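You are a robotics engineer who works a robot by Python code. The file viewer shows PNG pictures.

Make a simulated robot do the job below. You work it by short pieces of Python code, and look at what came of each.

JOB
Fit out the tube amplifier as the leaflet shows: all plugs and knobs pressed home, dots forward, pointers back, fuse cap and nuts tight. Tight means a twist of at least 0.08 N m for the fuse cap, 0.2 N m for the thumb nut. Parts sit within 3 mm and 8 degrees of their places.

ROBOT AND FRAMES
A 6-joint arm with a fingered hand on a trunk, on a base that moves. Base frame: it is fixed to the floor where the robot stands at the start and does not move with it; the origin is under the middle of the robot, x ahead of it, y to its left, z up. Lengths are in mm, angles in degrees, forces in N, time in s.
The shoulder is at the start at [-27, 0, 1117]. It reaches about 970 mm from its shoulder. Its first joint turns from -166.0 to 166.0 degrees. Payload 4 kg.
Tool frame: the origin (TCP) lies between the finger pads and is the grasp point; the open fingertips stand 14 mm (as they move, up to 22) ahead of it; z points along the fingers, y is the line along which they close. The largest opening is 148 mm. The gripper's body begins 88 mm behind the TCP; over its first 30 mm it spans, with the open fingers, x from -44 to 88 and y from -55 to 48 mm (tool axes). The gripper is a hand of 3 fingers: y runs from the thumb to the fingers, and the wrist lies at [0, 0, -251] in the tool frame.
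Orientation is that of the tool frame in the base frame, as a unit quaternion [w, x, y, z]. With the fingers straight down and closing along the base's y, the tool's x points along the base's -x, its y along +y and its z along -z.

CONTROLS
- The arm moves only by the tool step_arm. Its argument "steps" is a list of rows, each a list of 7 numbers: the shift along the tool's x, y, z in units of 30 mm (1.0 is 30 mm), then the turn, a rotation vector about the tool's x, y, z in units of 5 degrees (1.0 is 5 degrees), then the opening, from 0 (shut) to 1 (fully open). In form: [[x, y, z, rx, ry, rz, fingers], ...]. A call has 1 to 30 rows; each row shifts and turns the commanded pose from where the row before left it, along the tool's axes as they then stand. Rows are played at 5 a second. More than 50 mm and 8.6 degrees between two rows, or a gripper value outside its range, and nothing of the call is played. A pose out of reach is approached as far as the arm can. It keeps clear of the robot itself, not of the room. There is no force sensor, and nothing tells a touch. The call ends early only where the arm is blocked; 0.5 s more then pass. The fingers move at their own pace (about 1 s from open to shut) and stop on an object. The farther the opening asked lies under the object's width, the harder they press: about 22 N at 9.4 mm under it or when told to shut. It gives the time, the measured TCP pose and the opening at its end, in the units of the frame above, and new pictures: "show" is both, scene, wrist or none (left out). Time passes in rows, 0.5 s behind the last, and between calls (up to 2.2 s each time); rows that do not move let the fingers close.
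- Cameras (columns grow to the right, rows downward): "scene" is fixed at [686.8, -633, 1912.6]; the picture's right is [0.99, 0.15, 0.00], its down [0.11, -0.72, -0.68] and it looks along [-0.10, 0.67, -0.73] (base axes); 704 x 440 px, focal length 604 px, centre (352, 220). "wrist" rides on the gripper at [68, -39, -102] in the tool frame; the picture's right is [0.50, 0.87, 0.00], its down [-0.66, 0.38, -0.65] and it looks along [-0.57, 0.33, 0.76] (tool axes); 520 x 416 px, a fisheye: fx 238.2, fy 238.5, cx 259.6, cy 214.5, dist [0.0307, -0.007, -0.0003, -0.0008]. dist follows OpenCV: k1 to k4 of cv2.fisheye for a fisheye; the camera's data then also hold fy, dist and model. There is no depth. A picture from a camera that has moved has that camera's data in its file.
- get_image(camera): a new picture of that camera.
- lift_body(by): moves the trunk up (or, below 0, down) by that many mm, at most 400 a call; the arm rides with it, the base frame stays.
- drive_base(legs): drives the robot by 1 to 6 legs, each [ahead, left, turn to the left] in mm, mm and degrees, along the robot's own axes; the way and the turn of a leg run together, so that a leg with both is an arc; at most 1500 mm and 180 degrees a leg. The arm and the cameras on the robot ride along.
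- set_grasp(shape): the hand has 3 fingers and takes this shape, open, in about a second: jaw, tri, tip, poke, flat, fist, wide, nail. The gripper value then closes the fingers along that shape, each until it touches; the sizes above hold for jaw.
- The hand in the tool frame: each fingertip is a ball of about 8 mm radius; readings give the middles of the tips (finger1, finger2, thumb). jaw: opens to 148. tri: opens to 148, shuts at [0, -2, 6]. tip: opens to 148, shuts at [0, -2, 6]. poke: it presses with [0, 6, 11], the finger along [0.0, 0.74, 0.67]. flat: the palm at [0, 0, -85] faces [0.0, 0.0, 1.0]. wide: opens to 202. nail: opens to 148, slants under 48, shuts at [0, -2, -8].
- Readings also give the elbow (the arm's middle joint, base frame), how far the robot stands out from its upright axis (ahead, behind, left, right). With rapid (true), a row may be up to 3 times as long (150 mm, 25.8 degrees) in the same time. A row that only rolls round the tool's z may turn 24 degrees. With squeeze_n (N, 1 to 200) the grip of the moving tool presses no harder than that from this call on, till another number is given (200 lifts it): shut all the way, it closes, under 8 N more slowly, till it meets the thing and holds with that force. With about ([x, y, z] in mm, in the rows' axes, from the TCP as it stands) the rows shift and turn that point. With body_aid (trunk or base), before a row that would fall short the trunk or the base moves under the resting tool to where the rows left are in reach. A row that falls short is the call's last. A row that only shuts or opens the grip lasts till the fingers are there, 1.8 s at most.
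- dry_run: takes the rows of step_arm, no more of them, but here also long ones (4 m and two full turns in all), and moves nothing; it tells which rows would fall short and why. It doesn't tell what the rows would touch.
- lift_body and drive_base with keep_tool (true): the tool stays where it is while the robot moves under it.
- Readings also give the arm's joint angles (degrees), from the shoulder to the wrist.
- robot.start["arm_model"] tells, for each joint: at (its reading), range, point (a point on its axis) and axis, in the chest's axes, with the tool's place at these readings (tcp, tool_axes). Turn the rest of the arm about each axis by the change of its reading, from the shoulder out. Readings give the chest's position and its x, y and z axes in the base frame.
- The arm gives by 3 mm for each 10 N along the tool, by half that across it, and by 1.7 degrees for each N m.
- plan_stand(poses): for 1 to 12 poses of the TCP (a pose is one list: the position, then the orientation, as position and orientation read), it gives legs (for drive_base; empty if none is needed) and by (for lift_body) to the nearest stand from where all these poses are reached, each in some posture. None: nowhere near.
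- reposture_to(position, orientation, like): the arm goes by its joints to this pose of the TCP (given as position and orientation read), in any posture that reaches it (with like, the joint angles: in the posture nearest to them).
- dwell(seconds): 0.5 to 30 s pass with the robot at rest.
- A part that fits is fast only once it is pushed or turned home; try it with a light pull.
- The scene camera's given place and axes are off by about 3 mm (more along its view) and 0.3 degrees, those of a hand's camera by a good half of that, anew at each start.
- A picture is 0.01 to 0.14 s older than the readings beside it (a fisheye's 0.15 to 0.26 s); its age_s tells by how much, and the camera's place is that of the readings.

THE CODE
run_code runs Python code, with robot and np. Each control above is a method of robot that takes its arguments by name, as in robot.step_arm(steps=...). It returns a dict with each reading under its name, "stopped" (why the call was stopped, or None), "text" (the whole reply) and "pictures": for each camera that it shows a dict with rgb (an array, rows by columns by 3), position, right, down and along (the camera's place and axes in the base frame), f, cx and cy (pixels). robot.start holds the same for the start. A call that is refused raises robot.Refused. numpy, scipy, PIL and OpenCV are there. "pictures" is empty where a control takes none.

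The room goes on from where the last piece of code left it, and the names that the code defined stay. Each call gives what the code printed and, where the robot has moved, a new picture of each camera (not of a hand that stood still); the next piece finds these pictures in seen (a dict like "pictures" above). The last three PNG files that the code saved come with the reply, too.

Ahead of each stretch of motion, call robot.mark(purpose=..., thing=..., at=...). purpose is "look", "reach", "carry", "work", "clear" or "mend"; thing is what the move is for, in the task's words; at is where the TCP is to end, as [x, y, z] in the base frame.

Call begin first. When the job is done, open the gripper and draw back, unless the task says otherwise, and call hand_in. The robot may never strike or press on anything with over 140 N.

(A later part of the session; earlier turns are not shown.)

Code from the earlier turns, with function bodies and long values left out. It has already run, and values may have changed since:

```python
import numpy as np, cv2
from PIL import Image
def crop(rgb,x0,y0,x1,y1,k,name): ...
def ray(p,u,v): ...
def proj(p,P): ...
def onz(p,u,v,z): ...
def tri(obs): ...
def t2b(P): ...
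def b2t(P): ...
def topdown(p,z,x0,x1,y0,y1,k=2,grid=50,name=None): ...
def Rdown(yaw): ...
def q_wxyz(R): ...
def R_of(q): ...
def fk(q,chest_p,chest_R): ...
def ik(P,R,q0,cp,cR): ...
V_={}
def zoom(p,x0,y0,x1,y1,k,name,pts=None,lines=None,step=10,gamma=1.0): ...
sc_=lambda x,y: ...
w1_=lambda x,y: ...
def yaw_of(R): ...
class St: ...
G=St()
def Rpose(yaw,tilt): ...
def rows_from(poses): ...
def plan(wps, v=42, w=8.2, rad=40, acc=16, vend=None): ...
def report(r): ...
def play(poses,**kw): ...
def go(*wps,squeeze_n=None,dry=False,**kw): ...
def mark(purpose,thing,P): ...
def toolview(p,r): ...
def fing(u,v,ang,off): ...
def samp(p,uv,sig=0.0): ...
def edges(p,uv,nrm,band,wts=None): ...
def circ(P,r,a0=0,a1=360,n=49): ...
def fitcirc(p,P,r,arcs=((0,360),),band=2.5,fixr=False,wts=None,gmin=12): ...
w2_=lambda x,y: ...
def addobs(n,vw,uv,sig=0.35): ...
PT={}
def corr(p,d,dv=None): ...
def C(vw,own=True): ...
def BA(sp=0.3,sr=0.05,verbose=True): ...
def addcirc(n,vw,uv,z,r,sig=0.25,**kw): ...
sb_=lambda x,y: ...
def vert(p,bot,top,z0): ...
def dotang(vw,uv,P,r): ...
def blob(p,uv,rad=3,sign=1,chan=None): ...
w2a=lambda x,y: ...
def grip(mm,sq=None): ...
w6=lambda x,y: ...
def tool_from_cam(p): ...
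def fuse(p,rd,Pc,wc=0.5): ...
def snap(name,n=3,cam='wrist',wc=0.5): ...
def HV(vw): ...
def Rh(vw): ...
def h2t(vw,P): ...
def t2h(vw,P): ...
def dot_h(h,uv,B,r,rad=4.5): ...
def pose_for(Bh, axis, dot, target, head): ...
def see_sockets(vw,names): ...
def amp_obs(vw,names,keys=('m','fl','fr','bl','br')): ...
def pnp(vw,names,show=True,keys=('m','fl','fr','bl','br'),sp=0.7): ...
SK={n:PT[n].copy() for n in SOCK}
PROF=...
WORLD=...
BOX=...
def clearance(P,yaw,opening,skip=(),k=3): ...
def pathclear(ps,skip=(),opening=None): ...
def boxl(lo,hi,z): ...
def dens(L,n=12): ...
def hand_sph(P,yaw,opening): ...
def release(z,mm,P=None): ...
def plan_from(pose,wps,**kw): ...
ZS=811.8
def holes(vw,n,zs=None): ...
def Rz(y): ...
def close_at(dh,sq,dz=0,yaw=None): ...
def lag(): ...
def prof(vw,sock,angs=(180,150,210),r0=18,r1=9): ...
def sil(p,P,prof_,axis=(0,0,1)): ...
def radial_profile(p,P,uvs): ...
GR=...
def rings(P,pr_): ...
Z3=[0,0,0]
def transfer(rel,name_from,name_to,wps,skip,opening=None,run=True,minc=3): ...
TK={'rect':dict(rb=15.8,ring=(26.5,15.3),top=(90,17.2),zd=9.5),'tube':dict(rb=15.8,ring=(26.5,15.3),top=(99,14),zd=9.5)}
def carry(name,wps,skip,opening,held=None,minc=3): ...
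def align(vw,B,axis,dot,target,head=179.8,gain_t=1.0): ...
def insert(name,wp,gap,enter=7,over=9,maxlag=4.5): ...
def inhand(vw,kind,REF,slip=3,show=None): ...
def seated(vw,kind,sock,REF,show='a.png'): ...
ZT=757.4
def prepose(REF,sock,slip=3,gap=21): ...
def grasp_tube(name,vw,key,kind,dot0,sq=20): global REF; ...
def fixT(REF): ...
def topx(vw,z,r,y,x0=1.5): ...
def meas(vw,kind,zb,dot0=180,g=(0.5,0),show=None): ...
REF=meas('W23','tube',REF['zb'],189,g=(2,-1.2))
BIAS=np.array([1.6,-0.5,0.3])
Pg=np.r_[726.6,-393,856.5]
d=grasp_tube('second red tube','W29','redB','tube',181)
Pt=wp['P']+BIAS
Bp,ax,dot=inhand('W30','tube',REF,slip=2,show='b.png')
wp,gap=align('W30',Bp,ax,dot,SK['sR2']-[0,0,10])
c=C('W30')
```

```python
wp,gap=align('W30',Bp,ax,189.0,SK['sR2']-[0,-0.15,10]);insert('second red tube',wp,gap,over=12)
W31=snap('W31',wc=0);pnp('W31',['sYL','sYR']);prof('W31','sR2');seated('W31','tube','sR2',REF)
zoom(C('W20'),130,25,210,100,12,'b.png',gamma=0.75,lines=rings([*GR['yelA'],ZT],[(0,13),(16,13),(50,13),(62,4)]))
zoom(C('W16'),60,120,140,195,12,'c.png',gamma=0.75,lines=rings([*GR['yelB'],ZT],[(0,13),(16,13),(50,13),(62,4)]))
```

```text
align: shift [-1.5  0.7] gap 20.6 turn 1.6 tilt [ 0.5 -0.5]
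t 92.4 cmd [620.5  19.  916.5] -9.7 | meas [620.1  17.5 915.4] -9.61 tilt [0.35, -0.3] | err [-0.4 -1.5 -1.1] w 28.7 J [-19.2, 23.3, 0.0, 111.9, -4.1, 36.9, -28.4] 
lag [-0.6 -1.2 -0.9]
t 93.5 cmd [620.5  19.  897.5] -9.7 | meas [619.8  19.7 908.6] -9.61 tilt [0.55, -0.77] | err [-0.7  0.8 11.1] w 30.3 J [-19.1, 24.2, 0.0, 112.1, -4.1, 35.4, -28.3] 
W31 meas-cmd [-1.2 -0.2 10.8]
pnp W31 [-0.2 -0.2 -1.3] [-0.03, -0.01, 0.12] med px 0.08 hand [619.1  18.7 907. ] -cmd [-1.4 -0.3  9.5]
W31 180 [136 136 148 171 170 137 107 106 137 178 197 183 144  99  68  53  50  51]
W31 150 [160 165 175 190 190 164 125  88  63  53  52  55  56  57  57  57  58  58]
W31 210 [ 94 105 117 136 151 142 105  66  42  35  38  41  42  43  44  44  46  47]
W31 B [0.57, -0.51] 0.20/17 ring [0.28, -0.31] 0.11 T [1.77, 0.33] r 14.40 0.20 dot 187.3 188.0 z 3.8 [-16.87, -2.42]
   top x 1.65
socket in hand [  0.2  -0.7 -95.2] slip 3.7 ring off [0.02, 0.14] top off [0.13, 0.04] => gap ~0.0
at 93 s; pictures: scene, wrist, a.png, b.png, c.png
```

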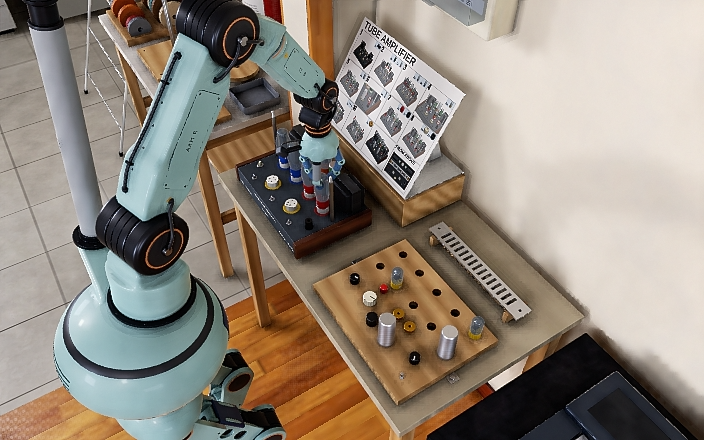

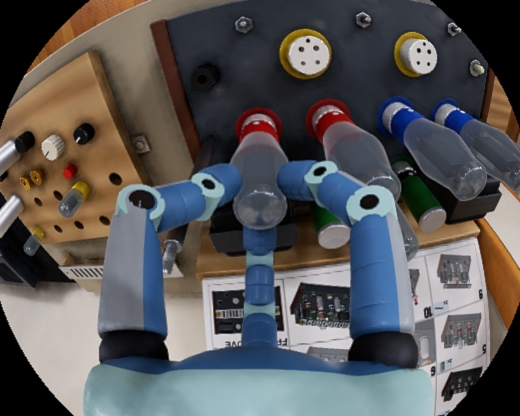

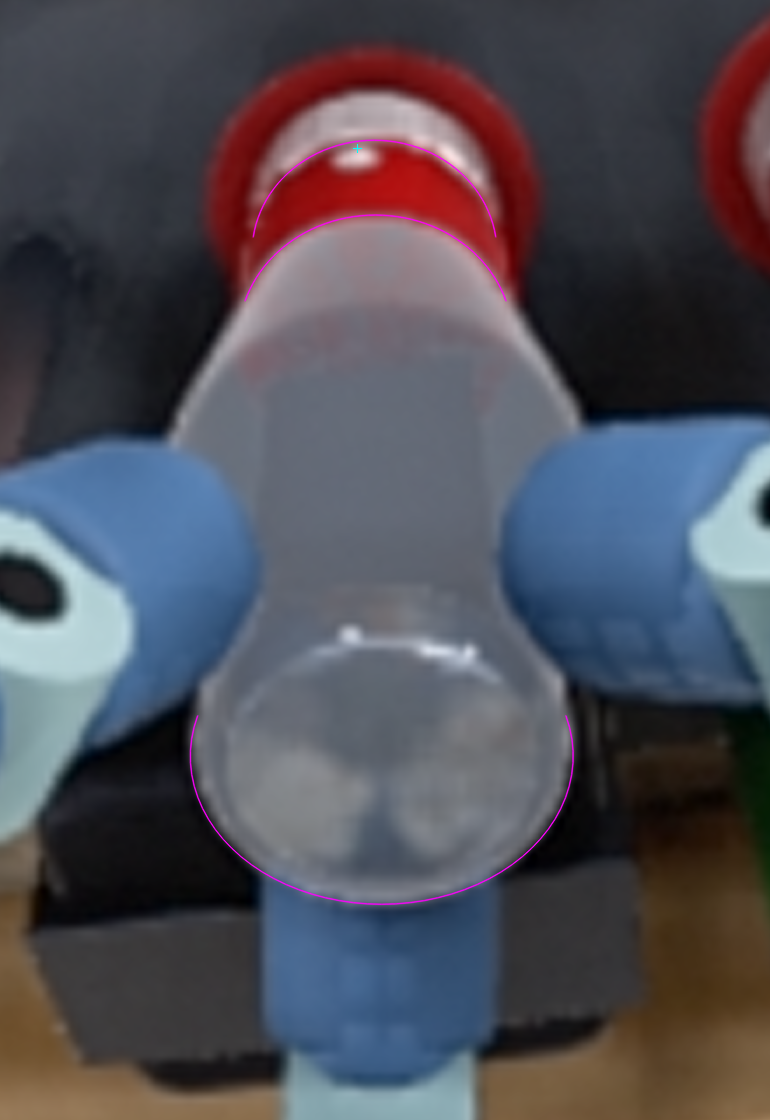

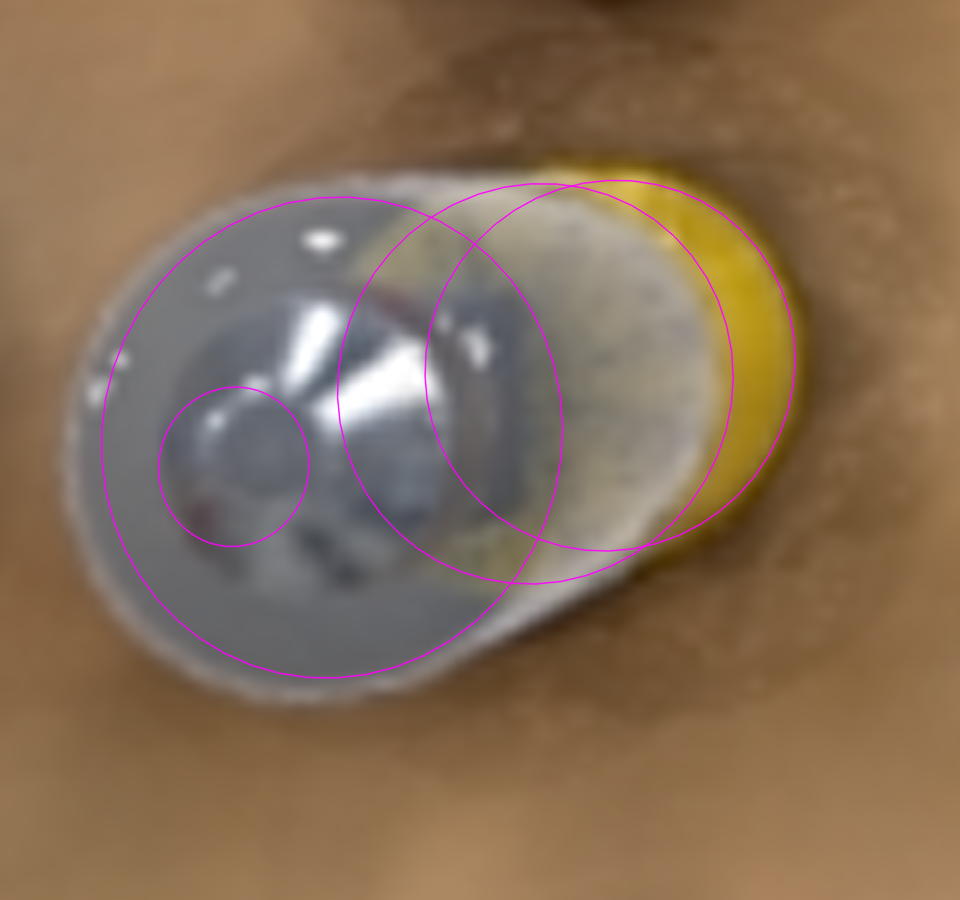

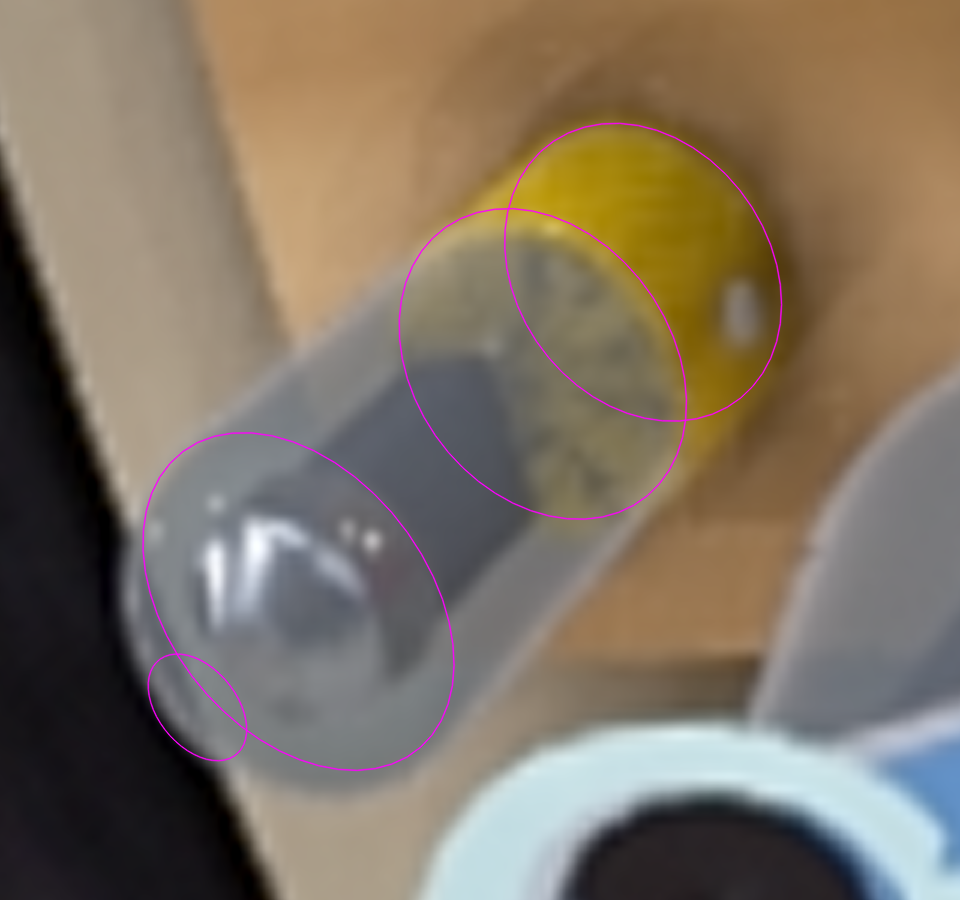

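```python
WORLD['redB']=('tube',[*SK['sR2']]);PROF['yel']=[(0,14),(54,14),(64,6)]
for n in('sYL','sYR'):
    print(n,[(y,*clearance([*SK[n][:2],862],y,38)[0]) for y in range(-70,71,10)])
def tile(views,P,half,k,name,gamma=0.7,fn=None,cols=4):
    ims=[]
    for vw in views:
        c=C(vw);uv=proj(c,t2b(P));x0,y0=int(uv[0]-half),int(uv[1]-half)
        im=zoom(c,x0,y0,x0+2*half,y0+2*half,k,None,gamma=gamma,lines=fn);cv2.putText(im,'%s %d,%d'%(vw,x0,y0),(3,14),0,0.45,(0,255,255),1);ims.append(im)
    while len(ims)%cols: ims.append(ims[0]*0)
    im=np.vstack([np.hstack(ims[i:i+cols]) for i in range(0,len(ims),cols)])
    if name: Image.fromarray(im).save(name)
    return im
for nm,vw,uv in [('kR','W27',(194,28)),('kM','W27',(305,32)),('kL','W21',(264,26)),('lamp','W21',(301,69))]:
    print(nm,b2t(onz(C(vw),*uv,798)))
VV=['W21','W24','W28','W31']
Image.fromarray(np.vstack([tile(VV,P,14,11,None) for P in([521,20,800],[521,121,800],[521,222,800],[560,257,803])])).save('a.png')
tile(['W27','W28','W30','W31','W17','W21','W2','W6'],[560.5,-14.7,812],20,8,'b.png',gamma=0.45)
```

```text
sYL [(-70, 6.0, 'blueA'), (-60, 12.9, 'blueA'), (-50, 10.0, 'blueB'), (-40, 3.4, 'blueB'), (-30, -4.0, 'blueB'), (-20, -9.3, 'blueB'), (-10, -9.3, 'blueB'), (0, -5.4, 'blueB'), (10, 2.3, 'blueB'), (20, 8.9, 'blueB'), (30, 3.9, 'blueA'), (40, 2.5, 'blueA'), (50, 6.0, 'blueA'), (60, 12.9, 'blueA'), (70, 10.0, 'blueB')]
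sYR [(-70, 10.1, 'redA'), (-60, 12.5, 'redB'), (-50, 5.6, 'redB'), (-40, 2.2, 'redB'), (-30, 3.8, 'redB'), (-20, 8.6, 'redA'), (-10, 2.1, 'redA'), (0, -5.8, 'redA'), (10, -9.3, 'redA'), (20, -9.3, 'redA'), (30, -3.8, 'redA'), (40, 3.5, 'redA'), (50, 10.1, 'redA'), (60, 12.5, 'redB'), (70, 5.6, 'redB')]
kR [524.6  23.3 798. ]
kM [527.5 121.5 798. ]
kL [524.4 219.9 798. ]
lamp [560.5 257.7 798. ]
at 93 s; pictures: a.png, b.png
```

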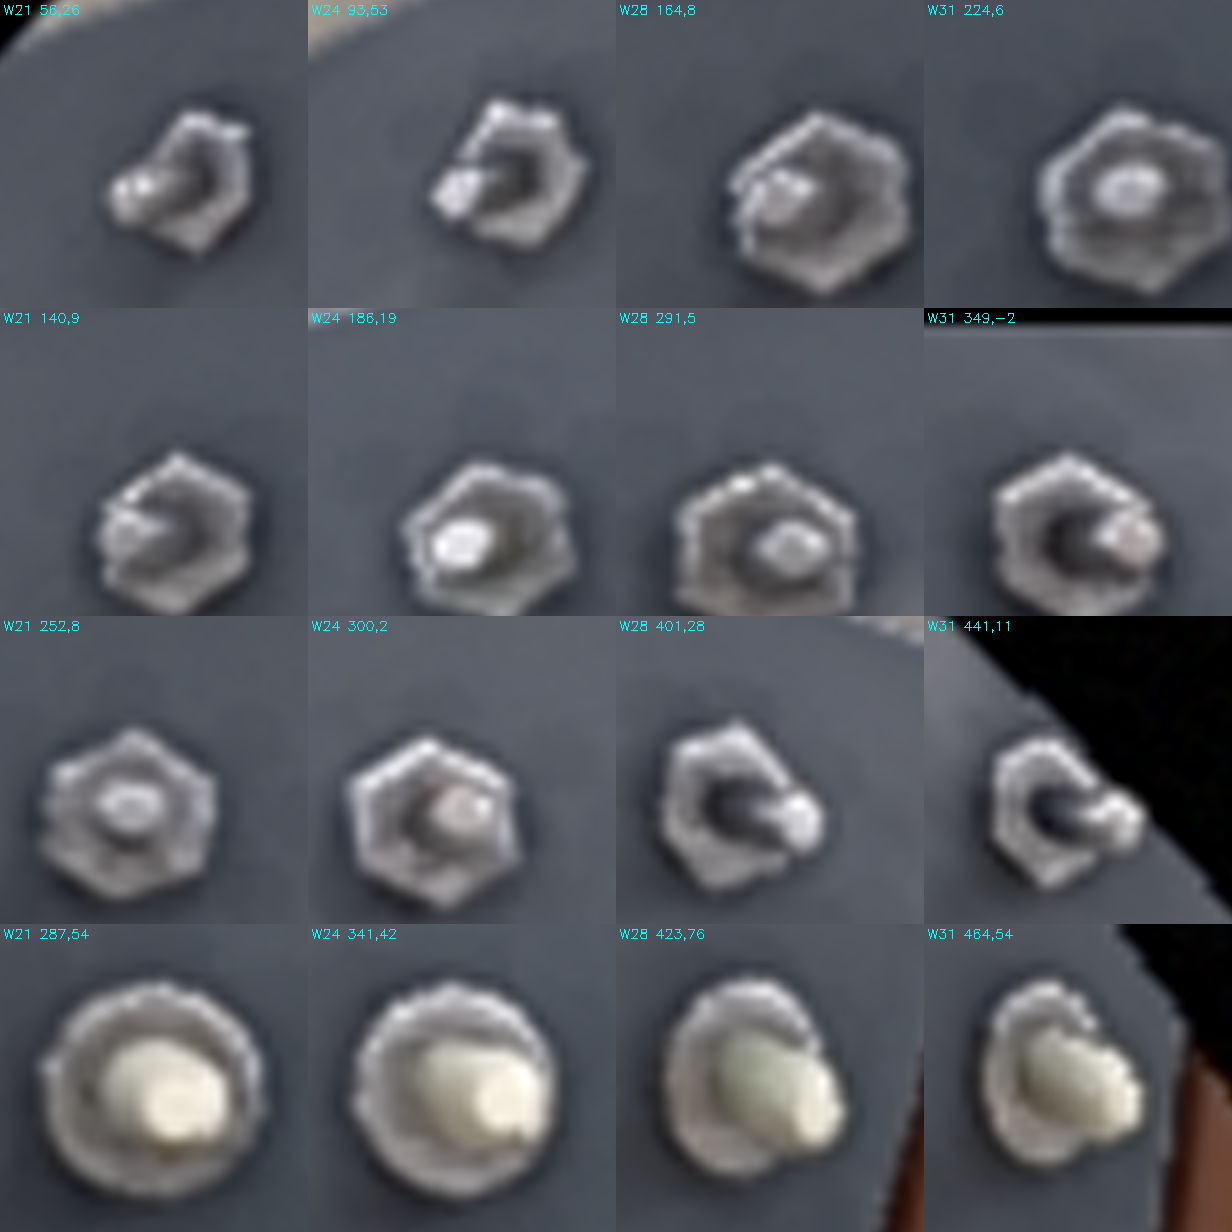

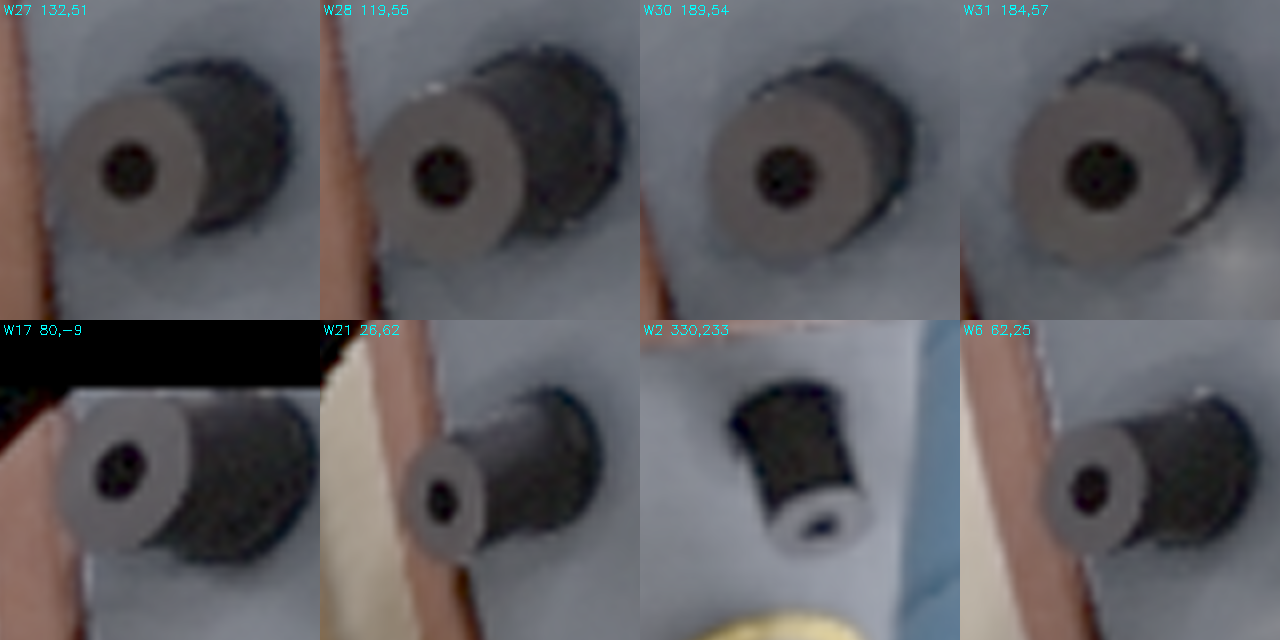

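```python
def tl(x0,y0,col,row,x,y,k=11,w=308): return (x0+(x-col*w)/k,y0+(y-row*w)/k)
LM={}
dat={'kR':[('W21',tl(56,26,0,0,134,198)),('W24',tl(93,53,1,0,457,194)),('W28',tl(164,8,2,0,782,196)),('W31',tl(224,6,3,0,1129,191))],
'kM':[('W21',tl(140,9,0,1,128,535)),('W24',tl(186,19,1,1,463,545)),('W28',tl(291,5,2,1,792,547)),('W31',tl(349,-2,3,1,1130,538))],
'kL':[('W21',tl(252,8,0,2,131,806)),('W24',tl(300,2,1,2,461,809)),('W28',tl(401,28,2,2,800,822)),('W31',tl(441,11,3,2,1120,821))],
'hR':[('W21',tl(56,26,0,0,201,181)),('W24',tl(93,53,1,0,523,176)),('W28',tl(164,8,2,0,824,202)),('W31',tl(224,6,3,0,1138,200))],
'hM':[('W21',tl(140,9,0,1,178,535)),('W24',tl(186,19,1,1,494,543)),('W28',tl(291,5,2,1,766,556)),('W31',tl(349,-2,3,1,1071,541))],
'hL':[('W21',tl(252,8,0,2,128,815)),('W24',tl(300,2,1,2,436,822)),('W28',tl(401,28,2,2,728,808)),('W31',tl(441,11,3,2,1047,811))],
'lamp':[('W21',tl(287,54,0,3,184,1105)),('W24',tl(341,42,1,3,507,1099)),('W28',tl(423,76,2,3,819,1110)),('W31',tl(464,54,3,3,1121,1098))],
'lampb':[('W21',tl(287,54,0,3,154,1089)),('W24',tl(341,42,1,3,455,1090)),('W28',tl(423,76,2,3,746,1078)),('W31',tl(464,54,3,3,1043,1073))]}
dat['fh']=[(vw,blob(V_[vw],proj(C(vw),t2b([560.5,-14.7,820.2])),5.5,-1)) for vw in['W27','W28','W30','W31','W17','W21','W6']]
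for n,o in dat.items():
    X,e=tri([(C(v),*uv) for v,uv in o]);LM[n]=b2t(X);print(n,LM[n],e)
c=C('W31');print('bore',fitcirc(c,LM['fh'],3.3,band=1.5,wts=[1,1,1],gmin=5),'outer',fitcirc(c,LM['fh'],8.8,band=1.5,gmin=3))
TK['yel']=dict(rb=13.8,ring=(18,13.3),top=(54,13.6),zd=8)
GR['yelA']=[658.3,-255.8];Pg=np.r_[658.8,-255.8,810]
print('dotA',[dotang(vw,uv,np.r_[GR['yelA'],0],14) for vw,uv in[('S0',(365+318/9,215+647/9))]])
transfer(release(908,38),'second red tube','small yellow tube',[dict(z=968,tilt=Z3,rad=20),dict(P=[630,-40,980],yaw=5,open=42,rad=25),dict(P=[*Pg[:2],915],yaw=86,rad=50),dict(P=Pg+[0,0,30],rad=8),dict(P=Pg,v=20)],['redB','yelA'])
d=grasp_tube('small yellow tube','W32','yelA','yel',184)
```

```text
kR [524.4  23.  807.6] [0.4, 0.3, 0.2, 0.1]
kM [527.4 121.2 807.7] [0.0, 0.2, 0.2, 0.1]
kL [524.4 219.7 808. ] [0.1, 0.2, 0.3, 0.3]
hR [524.4  23.  796.8] [0.1, 0.3, 0.2, 0.1]
hM [527.3 121.3 796.7] [0.1, 0.2, 0.1, 0.1]
hL [524.5 219.7 797.7] [0.1, 0.2, 0.1, 0.1]
lamp [560.5 258.7 807.9] [0.1, 0.1, 0.2, 0.2]
lampb [560.6 257.9 797.4] [0.1, 0.1, 0.2, 0.2]
fh [560.5 -15.  819.7] [0.2, 0.3, 0.2, 0.1, 0.2, 0.1, 0.2]
bore (array([560.5, -15. , 819.7]), np.float64(3.6457370069815522), 0.09373701045291574, 60) outer (array([561.1, -15.1, 819.7]), np.float64(9.682512292127633), 0.2598926239877623, 59)
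dotA [(-82.8, 765.0)]
18 rows, clearance (6.6, 'postR', [623.0, 4.0, 965.0])
t 94.3 cmd [620.5  19.  908. ] -9.7 | meas [619.3  19.5 907.2] -9.61 tilt [0.28, -0.38] | err [-1.2  0.5 -0.8] w 35.9 J [-19.1, 24.0, 0.0, 112.2, -4.2, 35.7, -28.3] 
t 98.3 cmd [ 658.8 -255.8  810. ] 86.0 | meas [ 657.8 -255.4  810.7] 86.03 tilt [0.24, -0.08] | err [-1.   0.4  0.7] w 41.7 J [14.5, 38.7, 0.0, 105.0, 4.6, 28.5, -164.8] 
W32 meas-cmd [-1.5  0.6  0.9]
W32 B [0.11, -1.83] 0.23/18 ring [1.97, 0.05] 0.25 T [0.68, -0.55] r 13.46 0.29 dot 173.0 180.7 z 13.9 [-11.15, -0.13]
   top x 1.68
Traceback (most recent call last):
  File "code57", line 20, in <module>
    d=grasp_tube('small yellow tube','W32','yelA','yel',184)
  File "code49", line 10, in grasp_tube
    assert np.linalg.norm(d)<3 and abs(REF['dot']-REF['dot2'])<5,'check'
           ^^^^^^^^^^^^^^^^^^^^^^^^^^^^^^^^^^^^^^^^^^^^^^^^^^^^^
AssertionError: check
at 98 s; pictures: scene, wrist, a.png
```

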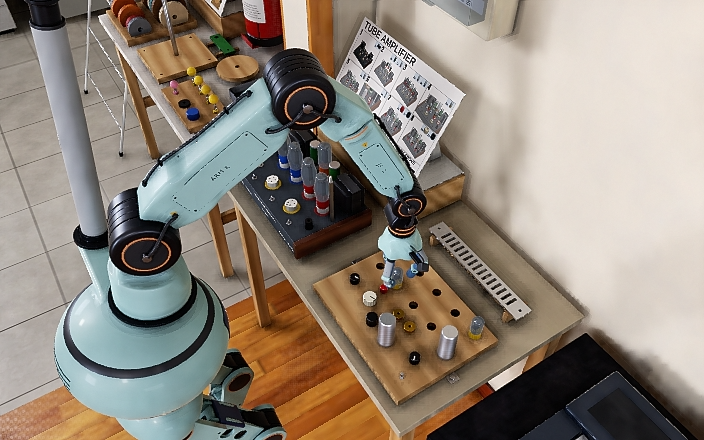

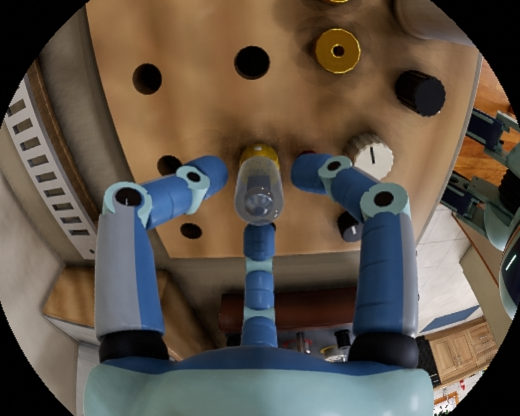

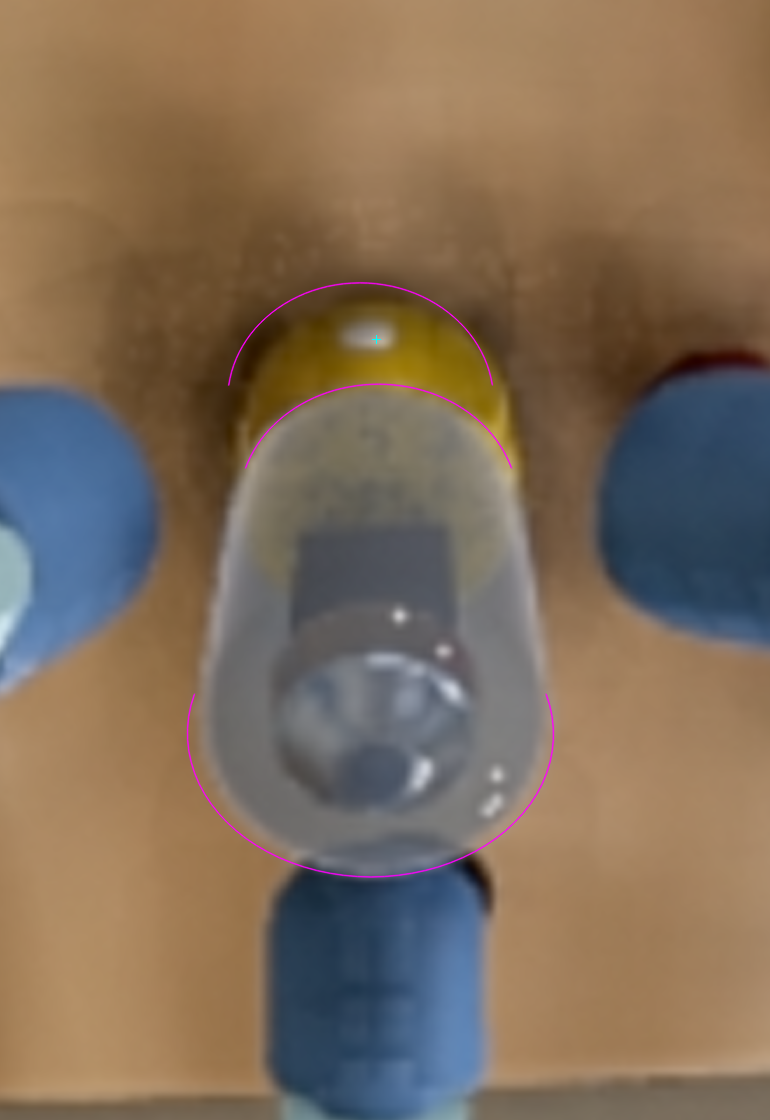

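```python
def dot_h(h,uv,B,r,rad=4.5,chan=None):
    b=blob(h,uv,rad,1,chan);o,d=ray(h,*b);o=b2t(o);d=b2t(d);q=(o-np.r_[B[:2],0])[:2];a=d[:2]@d[:2];bb=q@d[:2];c=q@q-r*r
    t=(-bb-np.sqrt(max(bb*bb-a*c,0)))/a;X=o+t*d;return float(np.degrees(np.arctan2(X[1]-B[1],X[0]-B[0]))%360),X[2]-B[2],b
def _meas(vw,kind,zb,dot0=180,g=(0.5,0),show=None):
    h=HV(vw);K=TK[kind];rb=K['rb'];y=kind=='yel'
    arcs=[(a,a+1) for a in range(112,250,6) if abs(a-dot0)>19]
    B,_,e,n=fitcirc(h,[*g,zb],rb,arcs=arcs,band=2.5,fixr=True,gmin=4,wts=[-0.3,-0.3,1] if y else None)
    Rg,_,e2,n2=fitcirc(h,[*g,zb+K['ring'][0]],K['ring'][1],arcs=((120,242),),band=3,fixr=True,wts=[0,0,-1] if y else [-1,-1,-1],gmin=6)
    T,rt,e3,n3=fitcirc(h,[*g,zb+K['top'][0]],K['top'][1],arcs=((-105,108),),band=3,gmin=6)
    uv=proj(h,t2b([Rg[0]+rb*np.cos(np.radians(dot0)),Rg[1]+rb*np.sin(np.radians(dot0)),zb+K['zd']]));ch=[0,0,1] if y else None
    ang,zd,b=dot_h(h,uv,B,rb+0.3,4,ch);ang2=dot_h(h,uv,Rg,rb+0.3,4,ch)[0];Dp=b2t(onz(h,*b,zb+K['zd']))
    f=lambda v:np.round(v[:2],2).tolist()
    print(vw,'B',f(B),'%.2f/%d'%(e,n),'ring',f(Rg),'%.2f'%e2,'T',f(T),'r %.2f %.2f'%(rt,e3),'dot %.1f %.1f z %.1f'%(ang,ang2,zd),f(Dp))
    return dict(B=B,ring=Rg,T=T,rt=rt,dot=ang,dot2=ang2,D=Dp,zb=zb)
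c=C('W32')
for n,g in(('holeR',PT['holeR']),('holeBB',[658.5,-324.3,ZT])): print(n,fitcirc(c,g,10.4,band=3,wts=[1,1,1]))
h=HV('W32');zb=t2h('W32',[*GR['yelA'],ZT])[2];print(zb,t2h('W32',[*GR['yelA'],ZT]))
print(fitcirc(h,[1,0,zb],13.4,arcs=((105,160),(205,255)),band=2.5,wts=[-.3,-.3,1],gmin=4),fitcirc(h,[1,0,zb+19.5],13.2,arcs=((108,255),),band=3,wts=[0,0,-1],gmin=4))
TK['yel']=dict(rb=13.4,ring=(19.5,13.0),top=(54,13.0),zd=9)
REF=meas('W32','yel',zb,183,g=(1,0),show='a.png')
```

```text
holeR (array([ 727.3, -323. ,  757.4]), np.float64(10.805934324429678), 0.06688964402960348, 60)
holeBB (array([ 658.1, -322.6,  757.4]), np.float64(10.792840902640203), 0.07582098560454263, 60)
-53.054795665358945 [ -0.4  -0.2 -53.1]
(array([  2.1,  -0.4, -53.1]), np.float64(13.319143887734965), 0.12935263562401822, 19) (array([  1.3,  -0.1, -33.6]), np.float64(13.240649623509741), 0.19501569932072754, 25)
W32 B [2.35, -0.3] 0.15/16 ring [1.0, -0.1] 0.11 T [1.46, -0.18] r 12.74 0.19 dot 180.8 181.5 z 8.0 [-11.81, -0.47]
   top x 2.40
at 98 s; pictures: a.png
```

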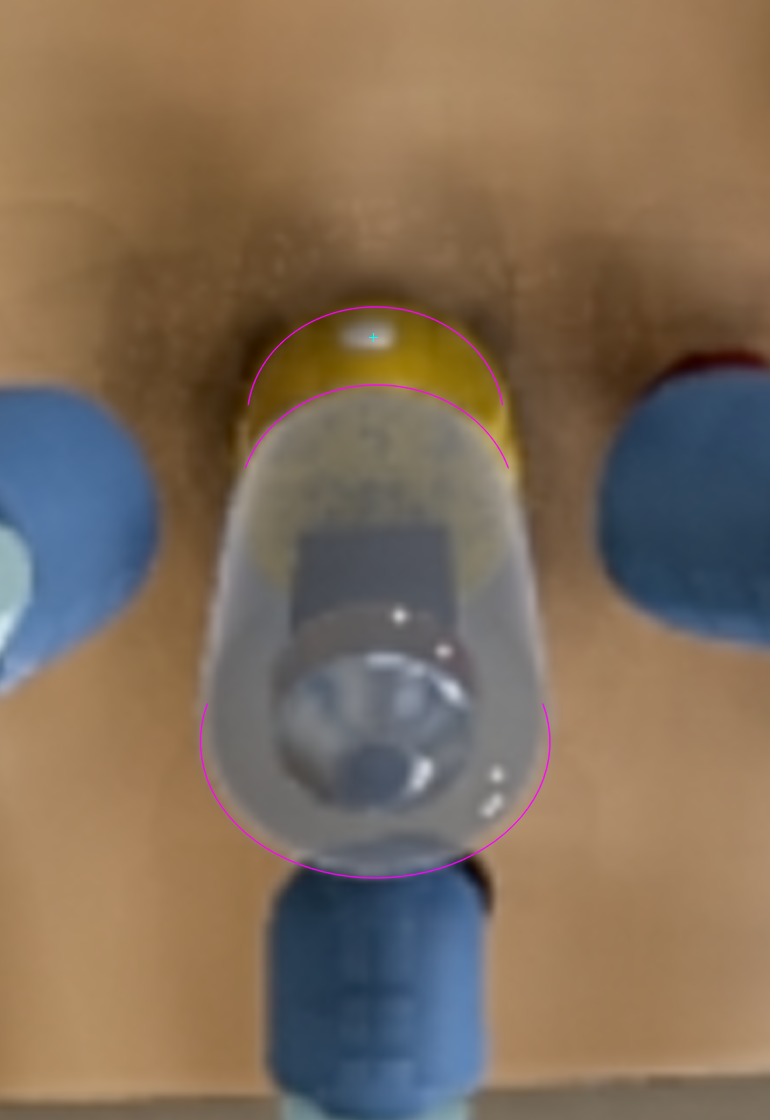

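```python
TK['yel']['rb']=12.8;REF=meas('W32','yel',zb,181,g=(1.5,0));REF['T'][1]=REF['ring'][1]
TK['yel']['rd']=13.4
def inhand(vw,kind,REF,slip=3,show=None):
    M=meas(vw,kind,REF['zb']+slip,REF['dot'],show=show);K=TK[kind]
    dR=M['ring']-REF['ring'];dT=M['T']-REF['T'];dB=M['B']-REF['B'];hh=K['top'][0]-K['ring'][0]
    ax=np.r_[(dT-dR)[:2],hh];Bh=REF['B']+np.r_[0.6*(dR[:2]-ax[:2]/hh*K['ring'][0])+0.4*dB[:2],slip]
    Bd=Bh[:2]+ax[:2]/hh*K['zd'];dot=(np.degrees(np.arcsin(np.clip(-(M['D'][1]-Bd[1])/K.get('rd',K['rb']+0.3),-1,1)))+180)
    print('B',np.round(Bh,2).tolist(),'lean deg',np.degrees(ax[:2]/hh),'dot %.1f'%dot)
    return Bh-np.r_[ax[:2]/hh*10,10],ax,dot
def close_at(dh,sq,dz=0,yaw=None):
    P=G.P+Rz(G.yaw).apply([dh[0],dh[1],0])+[0,0,dz];y=G.yaw if yaw is None else yaw;z3=np.zeros(3)
    ps=plan([dict(P=P,yaw=y,tilt=z3)],acc=40)
    r=play(ps+[(P,y,z3,0.0)],squeeze_n=sq);print('tips',r['fingertips'])
close_at([1.7,-0.2],20,yaw=67.5)
REF['dot']=REF['dot2']=181.2+18.5
wp=prepose(REF,'sYR',slip=2.5);Pt=wp['P']+BIAS;print(wp)
carry('small yellow tube',[dict(z=832,v=14,rad=6),dict(P=[650,-245,915],rad=50),dict(P=[535,-60,925],yaw=0,rad=60),dict(P=[Pt[0]-8,Pt[1]-8,925],yaw=wp['yaw'],rad=25),dict(P=Pt+[0,0,15],rad=10),dict(P=Pt,v=20)],['yelA'],28,(14,67))
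del WORLD['yelA']
W33=snap('W33');pnp('W33',['sYL']);Bp,ax,dot=inhand('W33','yel',REF,slip=2.5,show='b.png');wp,gap=align('W33',Bp,ax,dot,SK['sYR']-[0,0,10])
c=C('W33');print('mark',b2t(onz(c,*blob(c,proj(c,t2b(SK['sYR']+[-11.85,0,0])),2.6,-1),ZS))-SK['sYR'])
```

```text
W32 B [1.62, -0.11] 0.10/17 ring [1.0, -0.1] 0.11 T [1.46, -0.18] r 12.74 0.19 dot 181.6 181.6 z 8.3 [-11.81, -0.47]
   top x 2.40
t 100.5 cmd [ 659.1 -254.1  810. ] 67.5 | meas [ 660.2 -253.7  810.2] 67.62 tilt [0.11, -0.23] | err [1.1 0.4 0.2] w 22.1 J [14.3, 38.8, 0.0, 105.0, 4.5, 28.3, -146.0] 
tips [[16.1, 9.3, 5.8], [-15.3, 7.9, 5.9], [0.6, -19.8, 5.9]]
{'P': array([556.3,  69.1, 883.4]), 'yaw': -19.899999999999977, 'tilt': array([0., 0., 0.])}
17 rows, clearance (14.1, 'redA', [558.0, 69.0, 884.0])
held clearance (np.float64(12.5), 'jewel')
t 104.3 cmd [557.9  68.6 883.7] -19.9 | meas [556.3  68.2 882.1] -19.48 tilt [0.0, 0.0] | err [-1.6 -0.4 -1.6] w 22.6 J [-28.2, 24.1, 0.0, 119.9, -7.9, 29.1, -5.8] 
W33 meas-cmd [-2.3 -0.9 -1.1]
pnp W33 [-0.3 -0.3 -1. ] [-0.03, 0.01, 0.0] med px 0.04 hand [556.4  67.8 882. ] -cmd [-1.5 -0.8 -1.6]
W33 B [-0.21, -0.17] 0.11/17 ring [-0.33, -0.3] 0.15 T [-0.48, 0.01] r 13.20 0.18 dot 203.2 202.5 z 7.3 [-13.05, -5.27]
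   top x -0.86
B [0.74, -0.36, -50.55] lean deg [-3.2  0.5] dot 201.9
align: shift [1.9 0.5] gap 19.7 turn -2.6 tilt [1.5 2.8]
mark [-12.    0.5  -0. ]
at 104 s; pictures: scene, wrist, b.png
```

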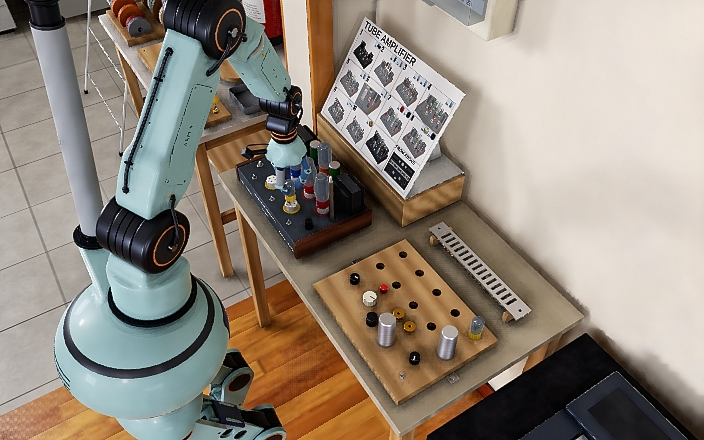

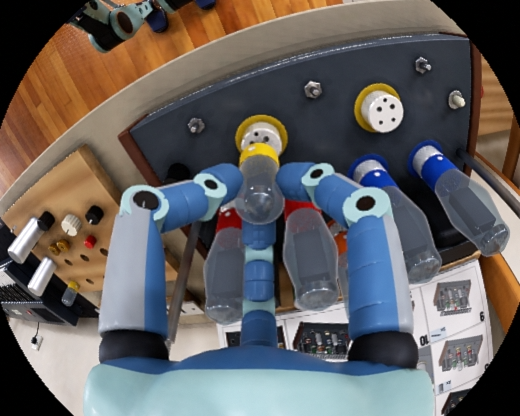

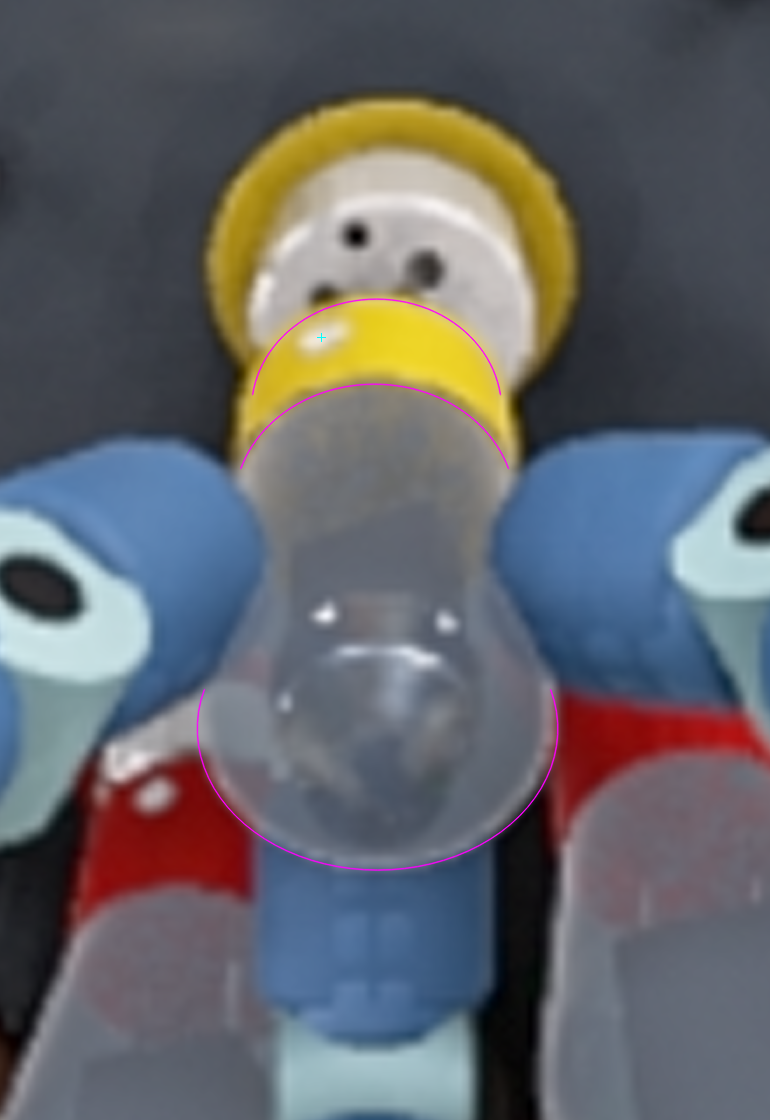

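```python
M=meas('W33','yel',REF['zb']+1.8,200)
B=M['B'];Ls=[]
for dx,dy in((-5.45,5.85),(-5.45,-5.85)):
    q=B+Rz(22).apply([dx,dy,0])
    Ls+=[circ(q-[0,0,14],2.0)]
zoom(HV('W33'),238,120,286,156,24,'a.png',gamma=0.9,lines=Ls+[circ(B,12.8,100,260)])
S33=snap('S33',2,'scene');Bt=h2t('W33',B)
zoom(C('S33'),275,170,310,220,20,'b.png',gamma=0.8,lines=[circ(Bt,13.4),circ(Bt+[0,0,19.5],13.4),circ(SK['sYR'],16)])
```

```text
W33 B [0.05, -0.18] 0.12/17 ring [0.0, -0.3] 0.16 T [0.08, 0.01] r 13.30 0.19 dot 203.3 202.6 z 7.4 [-12.72, -5.29]
   top x -0.20
at 104 s; pictures: a.png, b.png
```

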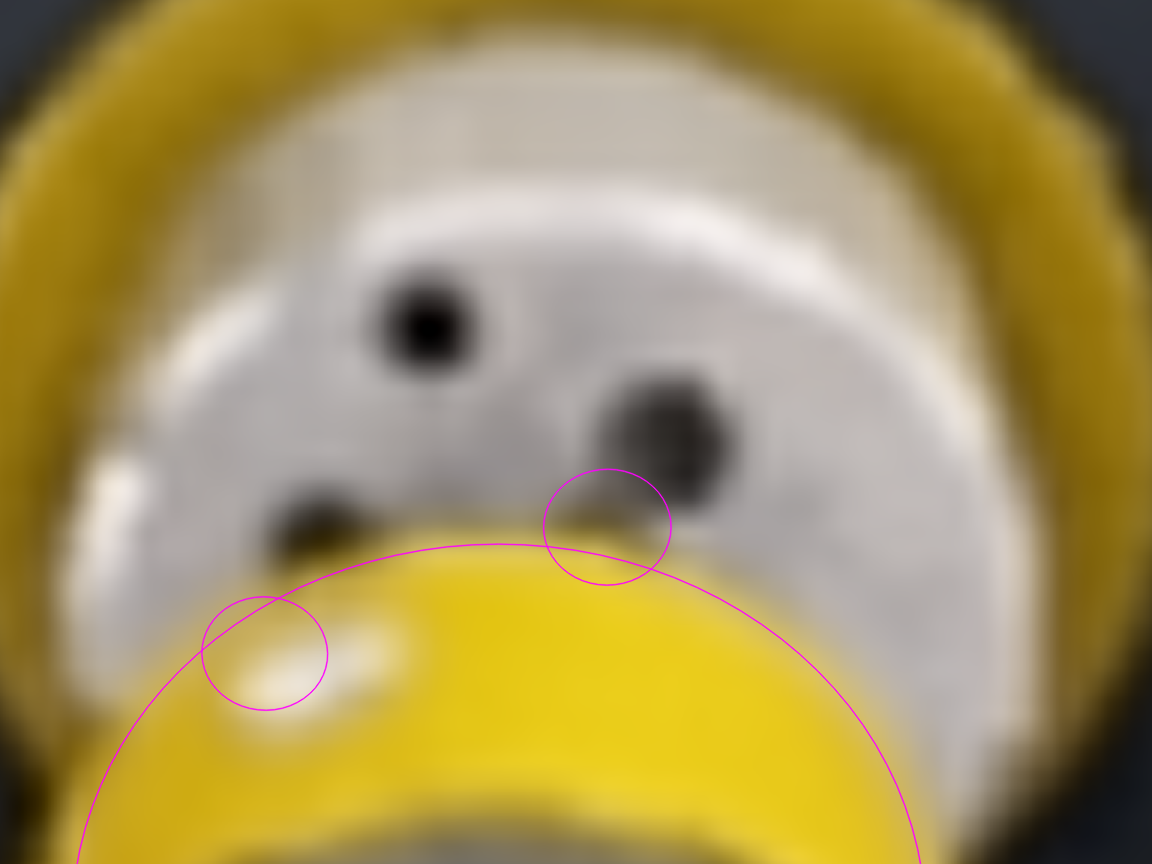

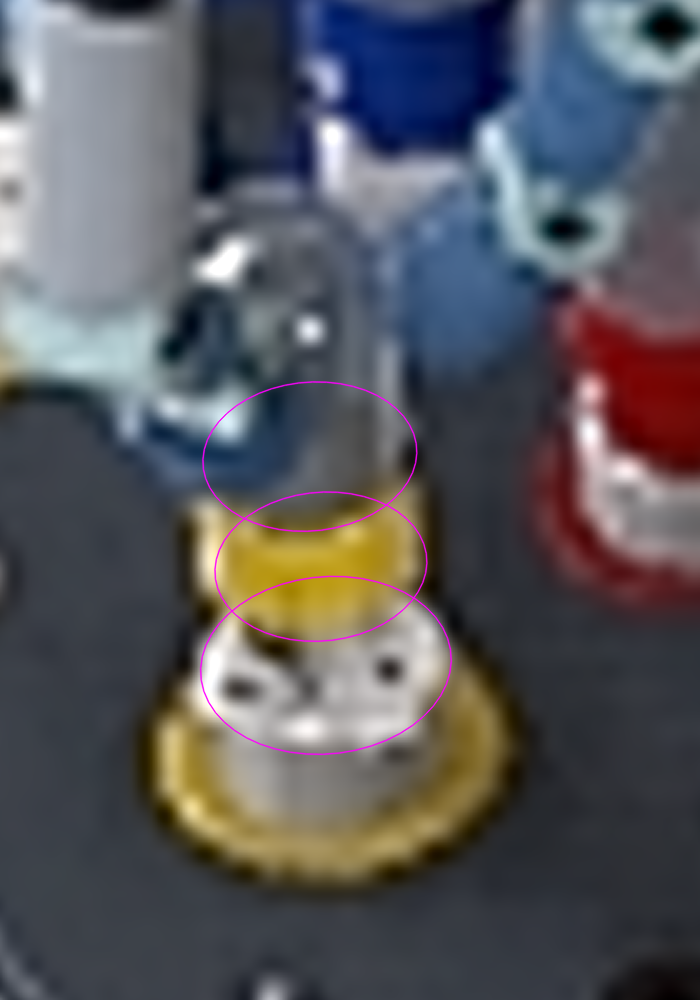

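```python
ax=np.array([-0.012,0.005,1]);Bp=np.array([0.1,-0.3,REF['zb']+2-10])
wp,gap=align('W33',Bp,ax,202.3,SK['sYR']+[-0.1,0.45,-10]);insert('small yellow tube',wp,gap,over=11)
W34=snap('W34',wc=0);pnp('W34',['sYL']);prof('W34','sYR',angs=(180,140,200));seated('W34','yel','sYR',REF)
```

```text
align: shift [0.4 1.5] gap 19.2 turn -3.0 tilt [0.5 0.5]
t 105.8 cmd [558.3  70.1 871.5] -22.9 | meas [556.5  69.3 870.7] -22.58 tilt [0.17, 0.32] | err [-1.9 -0.7 -0.8] w 22.6 J [-27.9, 25.7, 0.0, 119.6, -7.2, 27.9, -3.8] 
lag [-1.7 -1.8 -0.6]
t 107.0 cmd [558.3  70.1 853.5] -22.9 | meas [559.1  67.9 862.1] -22.46 tilt [0.41, 0.23] | err [ 0.8 -2.1  8.6] w 24.9 J [-27.8, 27.2, 0.0, 119.4, -7.4, 26.5, -3.6] 
W34 meas-cmd [-0.4 -2.2  8.6]
pnp W34 [-1.1  0.6 -1.9] [-0.03, 0.03, 0.03] med px 0.09 hand [556.8  68.5 860.1] -cmd [-1.5 -1.5  6.6]
W34 180 [142 146 156 178 203 209 184 131  71  46  69 103 125 139 158 178 182 167]
W34 140 [164 165 172 191 220 240 229 182 134 122 127 131 131 129 127 127 127 127]
W34 200 [134 142 158 181 198 197 176 146 132 130 122 108 109 131 158 166 155 139]
W34 B [-0.31, -0.46] 0.09/17 ring [-0.41, -0.32] 0.21 T [-0.73, -0.03] r 13.31 0.15 dot 200.5 201.1 z 7.6 [-13.23, -4.98]
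   top x -1.03
socket in hand [ -0.4   0.  -48.3] slip 4.8 ring off [0.7, -0.48] top off [-1.08, -0.39] => gap ~1.4
at 107 s; pictures: scene, wrist, a.png
```

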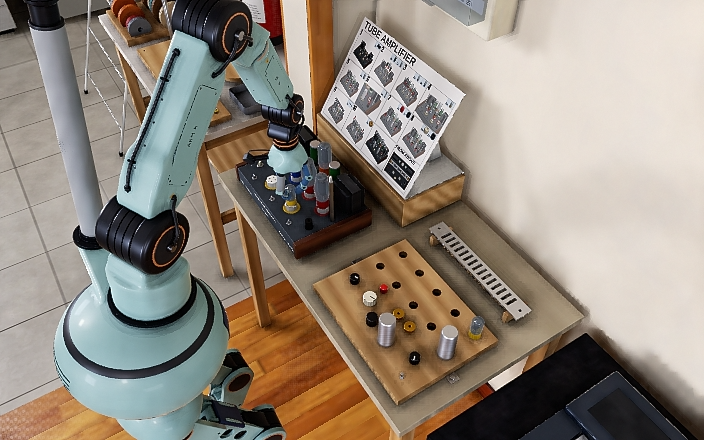

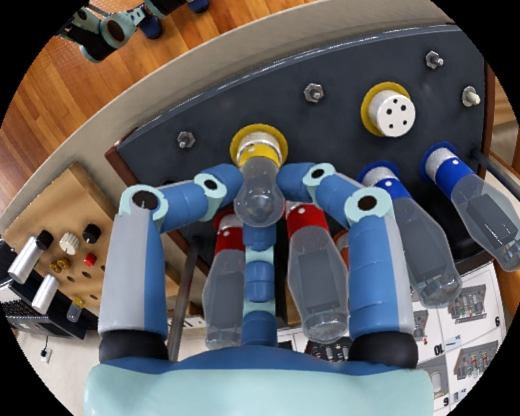

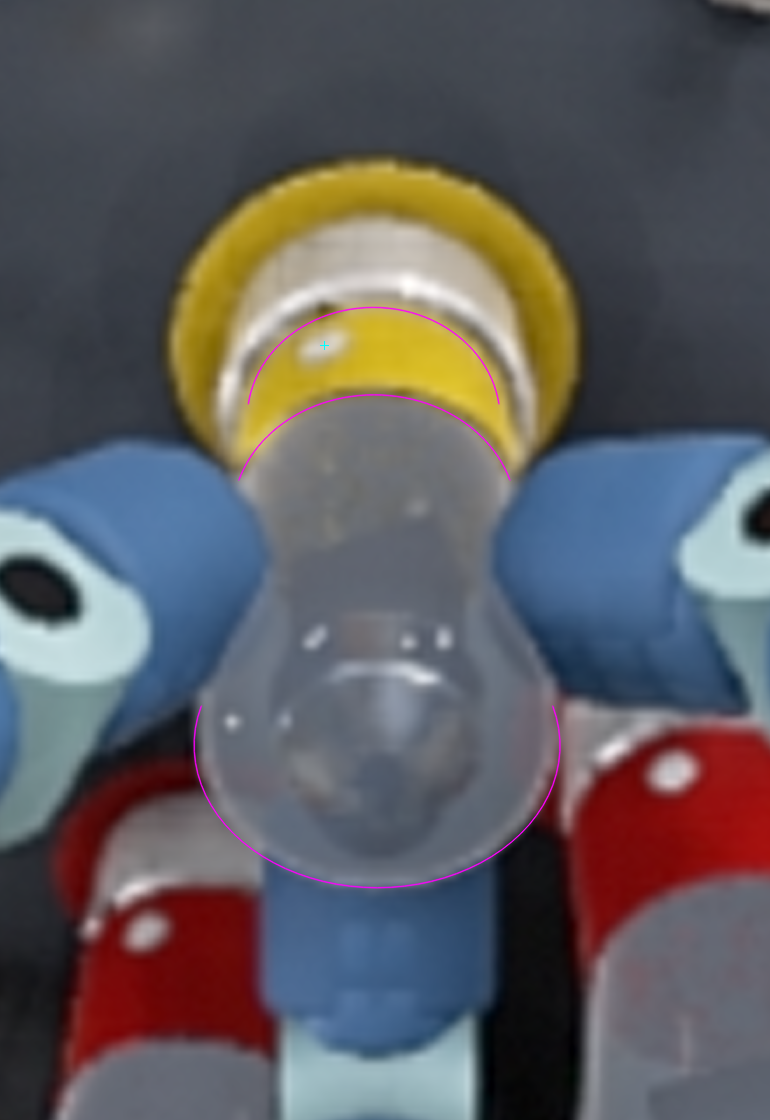

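```python
WORLD['yelA']=('yel',[*SK['sYR']]);BOX['guard']=([820,-490,740],[872,-160,775])
GR['yelB']=[725.8,-460.5];Pg=np.r_[726.3,-460.3,809.5]
transfer(release(862,35),'small yellow tube','second small yellow tube',[dict(P=[553,69,900],tilt=Z3,rad=15),dict(P=[530,50,925],rad=25),dict(P=[525,-70,935],yaw=-22,open=40,rad=50),dict(P=[*Pg[:2],905],yaw=-75,rad=45),dict(P=Pg+[0,0,30],rad=8),dict(P=Pg,v=20)],['yelA','yelB'])
d=grasp_tube('second small yellow tube','W35','yelB','yel',160);REF['T'][1]=REF['ring'][1];print(REF['B'],d)
```

```text
20 rows, clearance (10.9, 'shB', [726.0, -460.0, 810.0])
t 107.9 cmd [558.3  70.1 862. ] -22.9 | meas [557.5  69.9 862. ] -22.58 tilt [0.33, 0.31] | err [-0.8 -0.2 -0. ] w 32.8 J [-27.9, 27.0, 0.0, 119.5, -7.5, 26.7, -3.5] 
t 112.3 cmd [ 726.3 -460.3  809.5] -75.0 | meas [ 727.8 -460.5  807.5] -74.86 tilt [0.03, -0.11] | err [ 1.5 -0.2 -2. ] w 40.4 J [30.8, 56.4, 0.0, 66.6, 5.3, 50.3, -19.4] 
W35 meas-cmd [ 1.3 -1.1 -1.5]
W35 B [-2.03, -0.98] 0.10/16 ring [-2.77, -0.98] 0.09 T [-3.22, -1.05] r 11.87 0.16 dot 166.8 166.9 z 6.5 [-15.88, 1.98]
   top x -3.03
[ -2.   -1.  -51.3] [-2.4 -1. ]
at 112 s; pictures: scene, wrist, a.png
```

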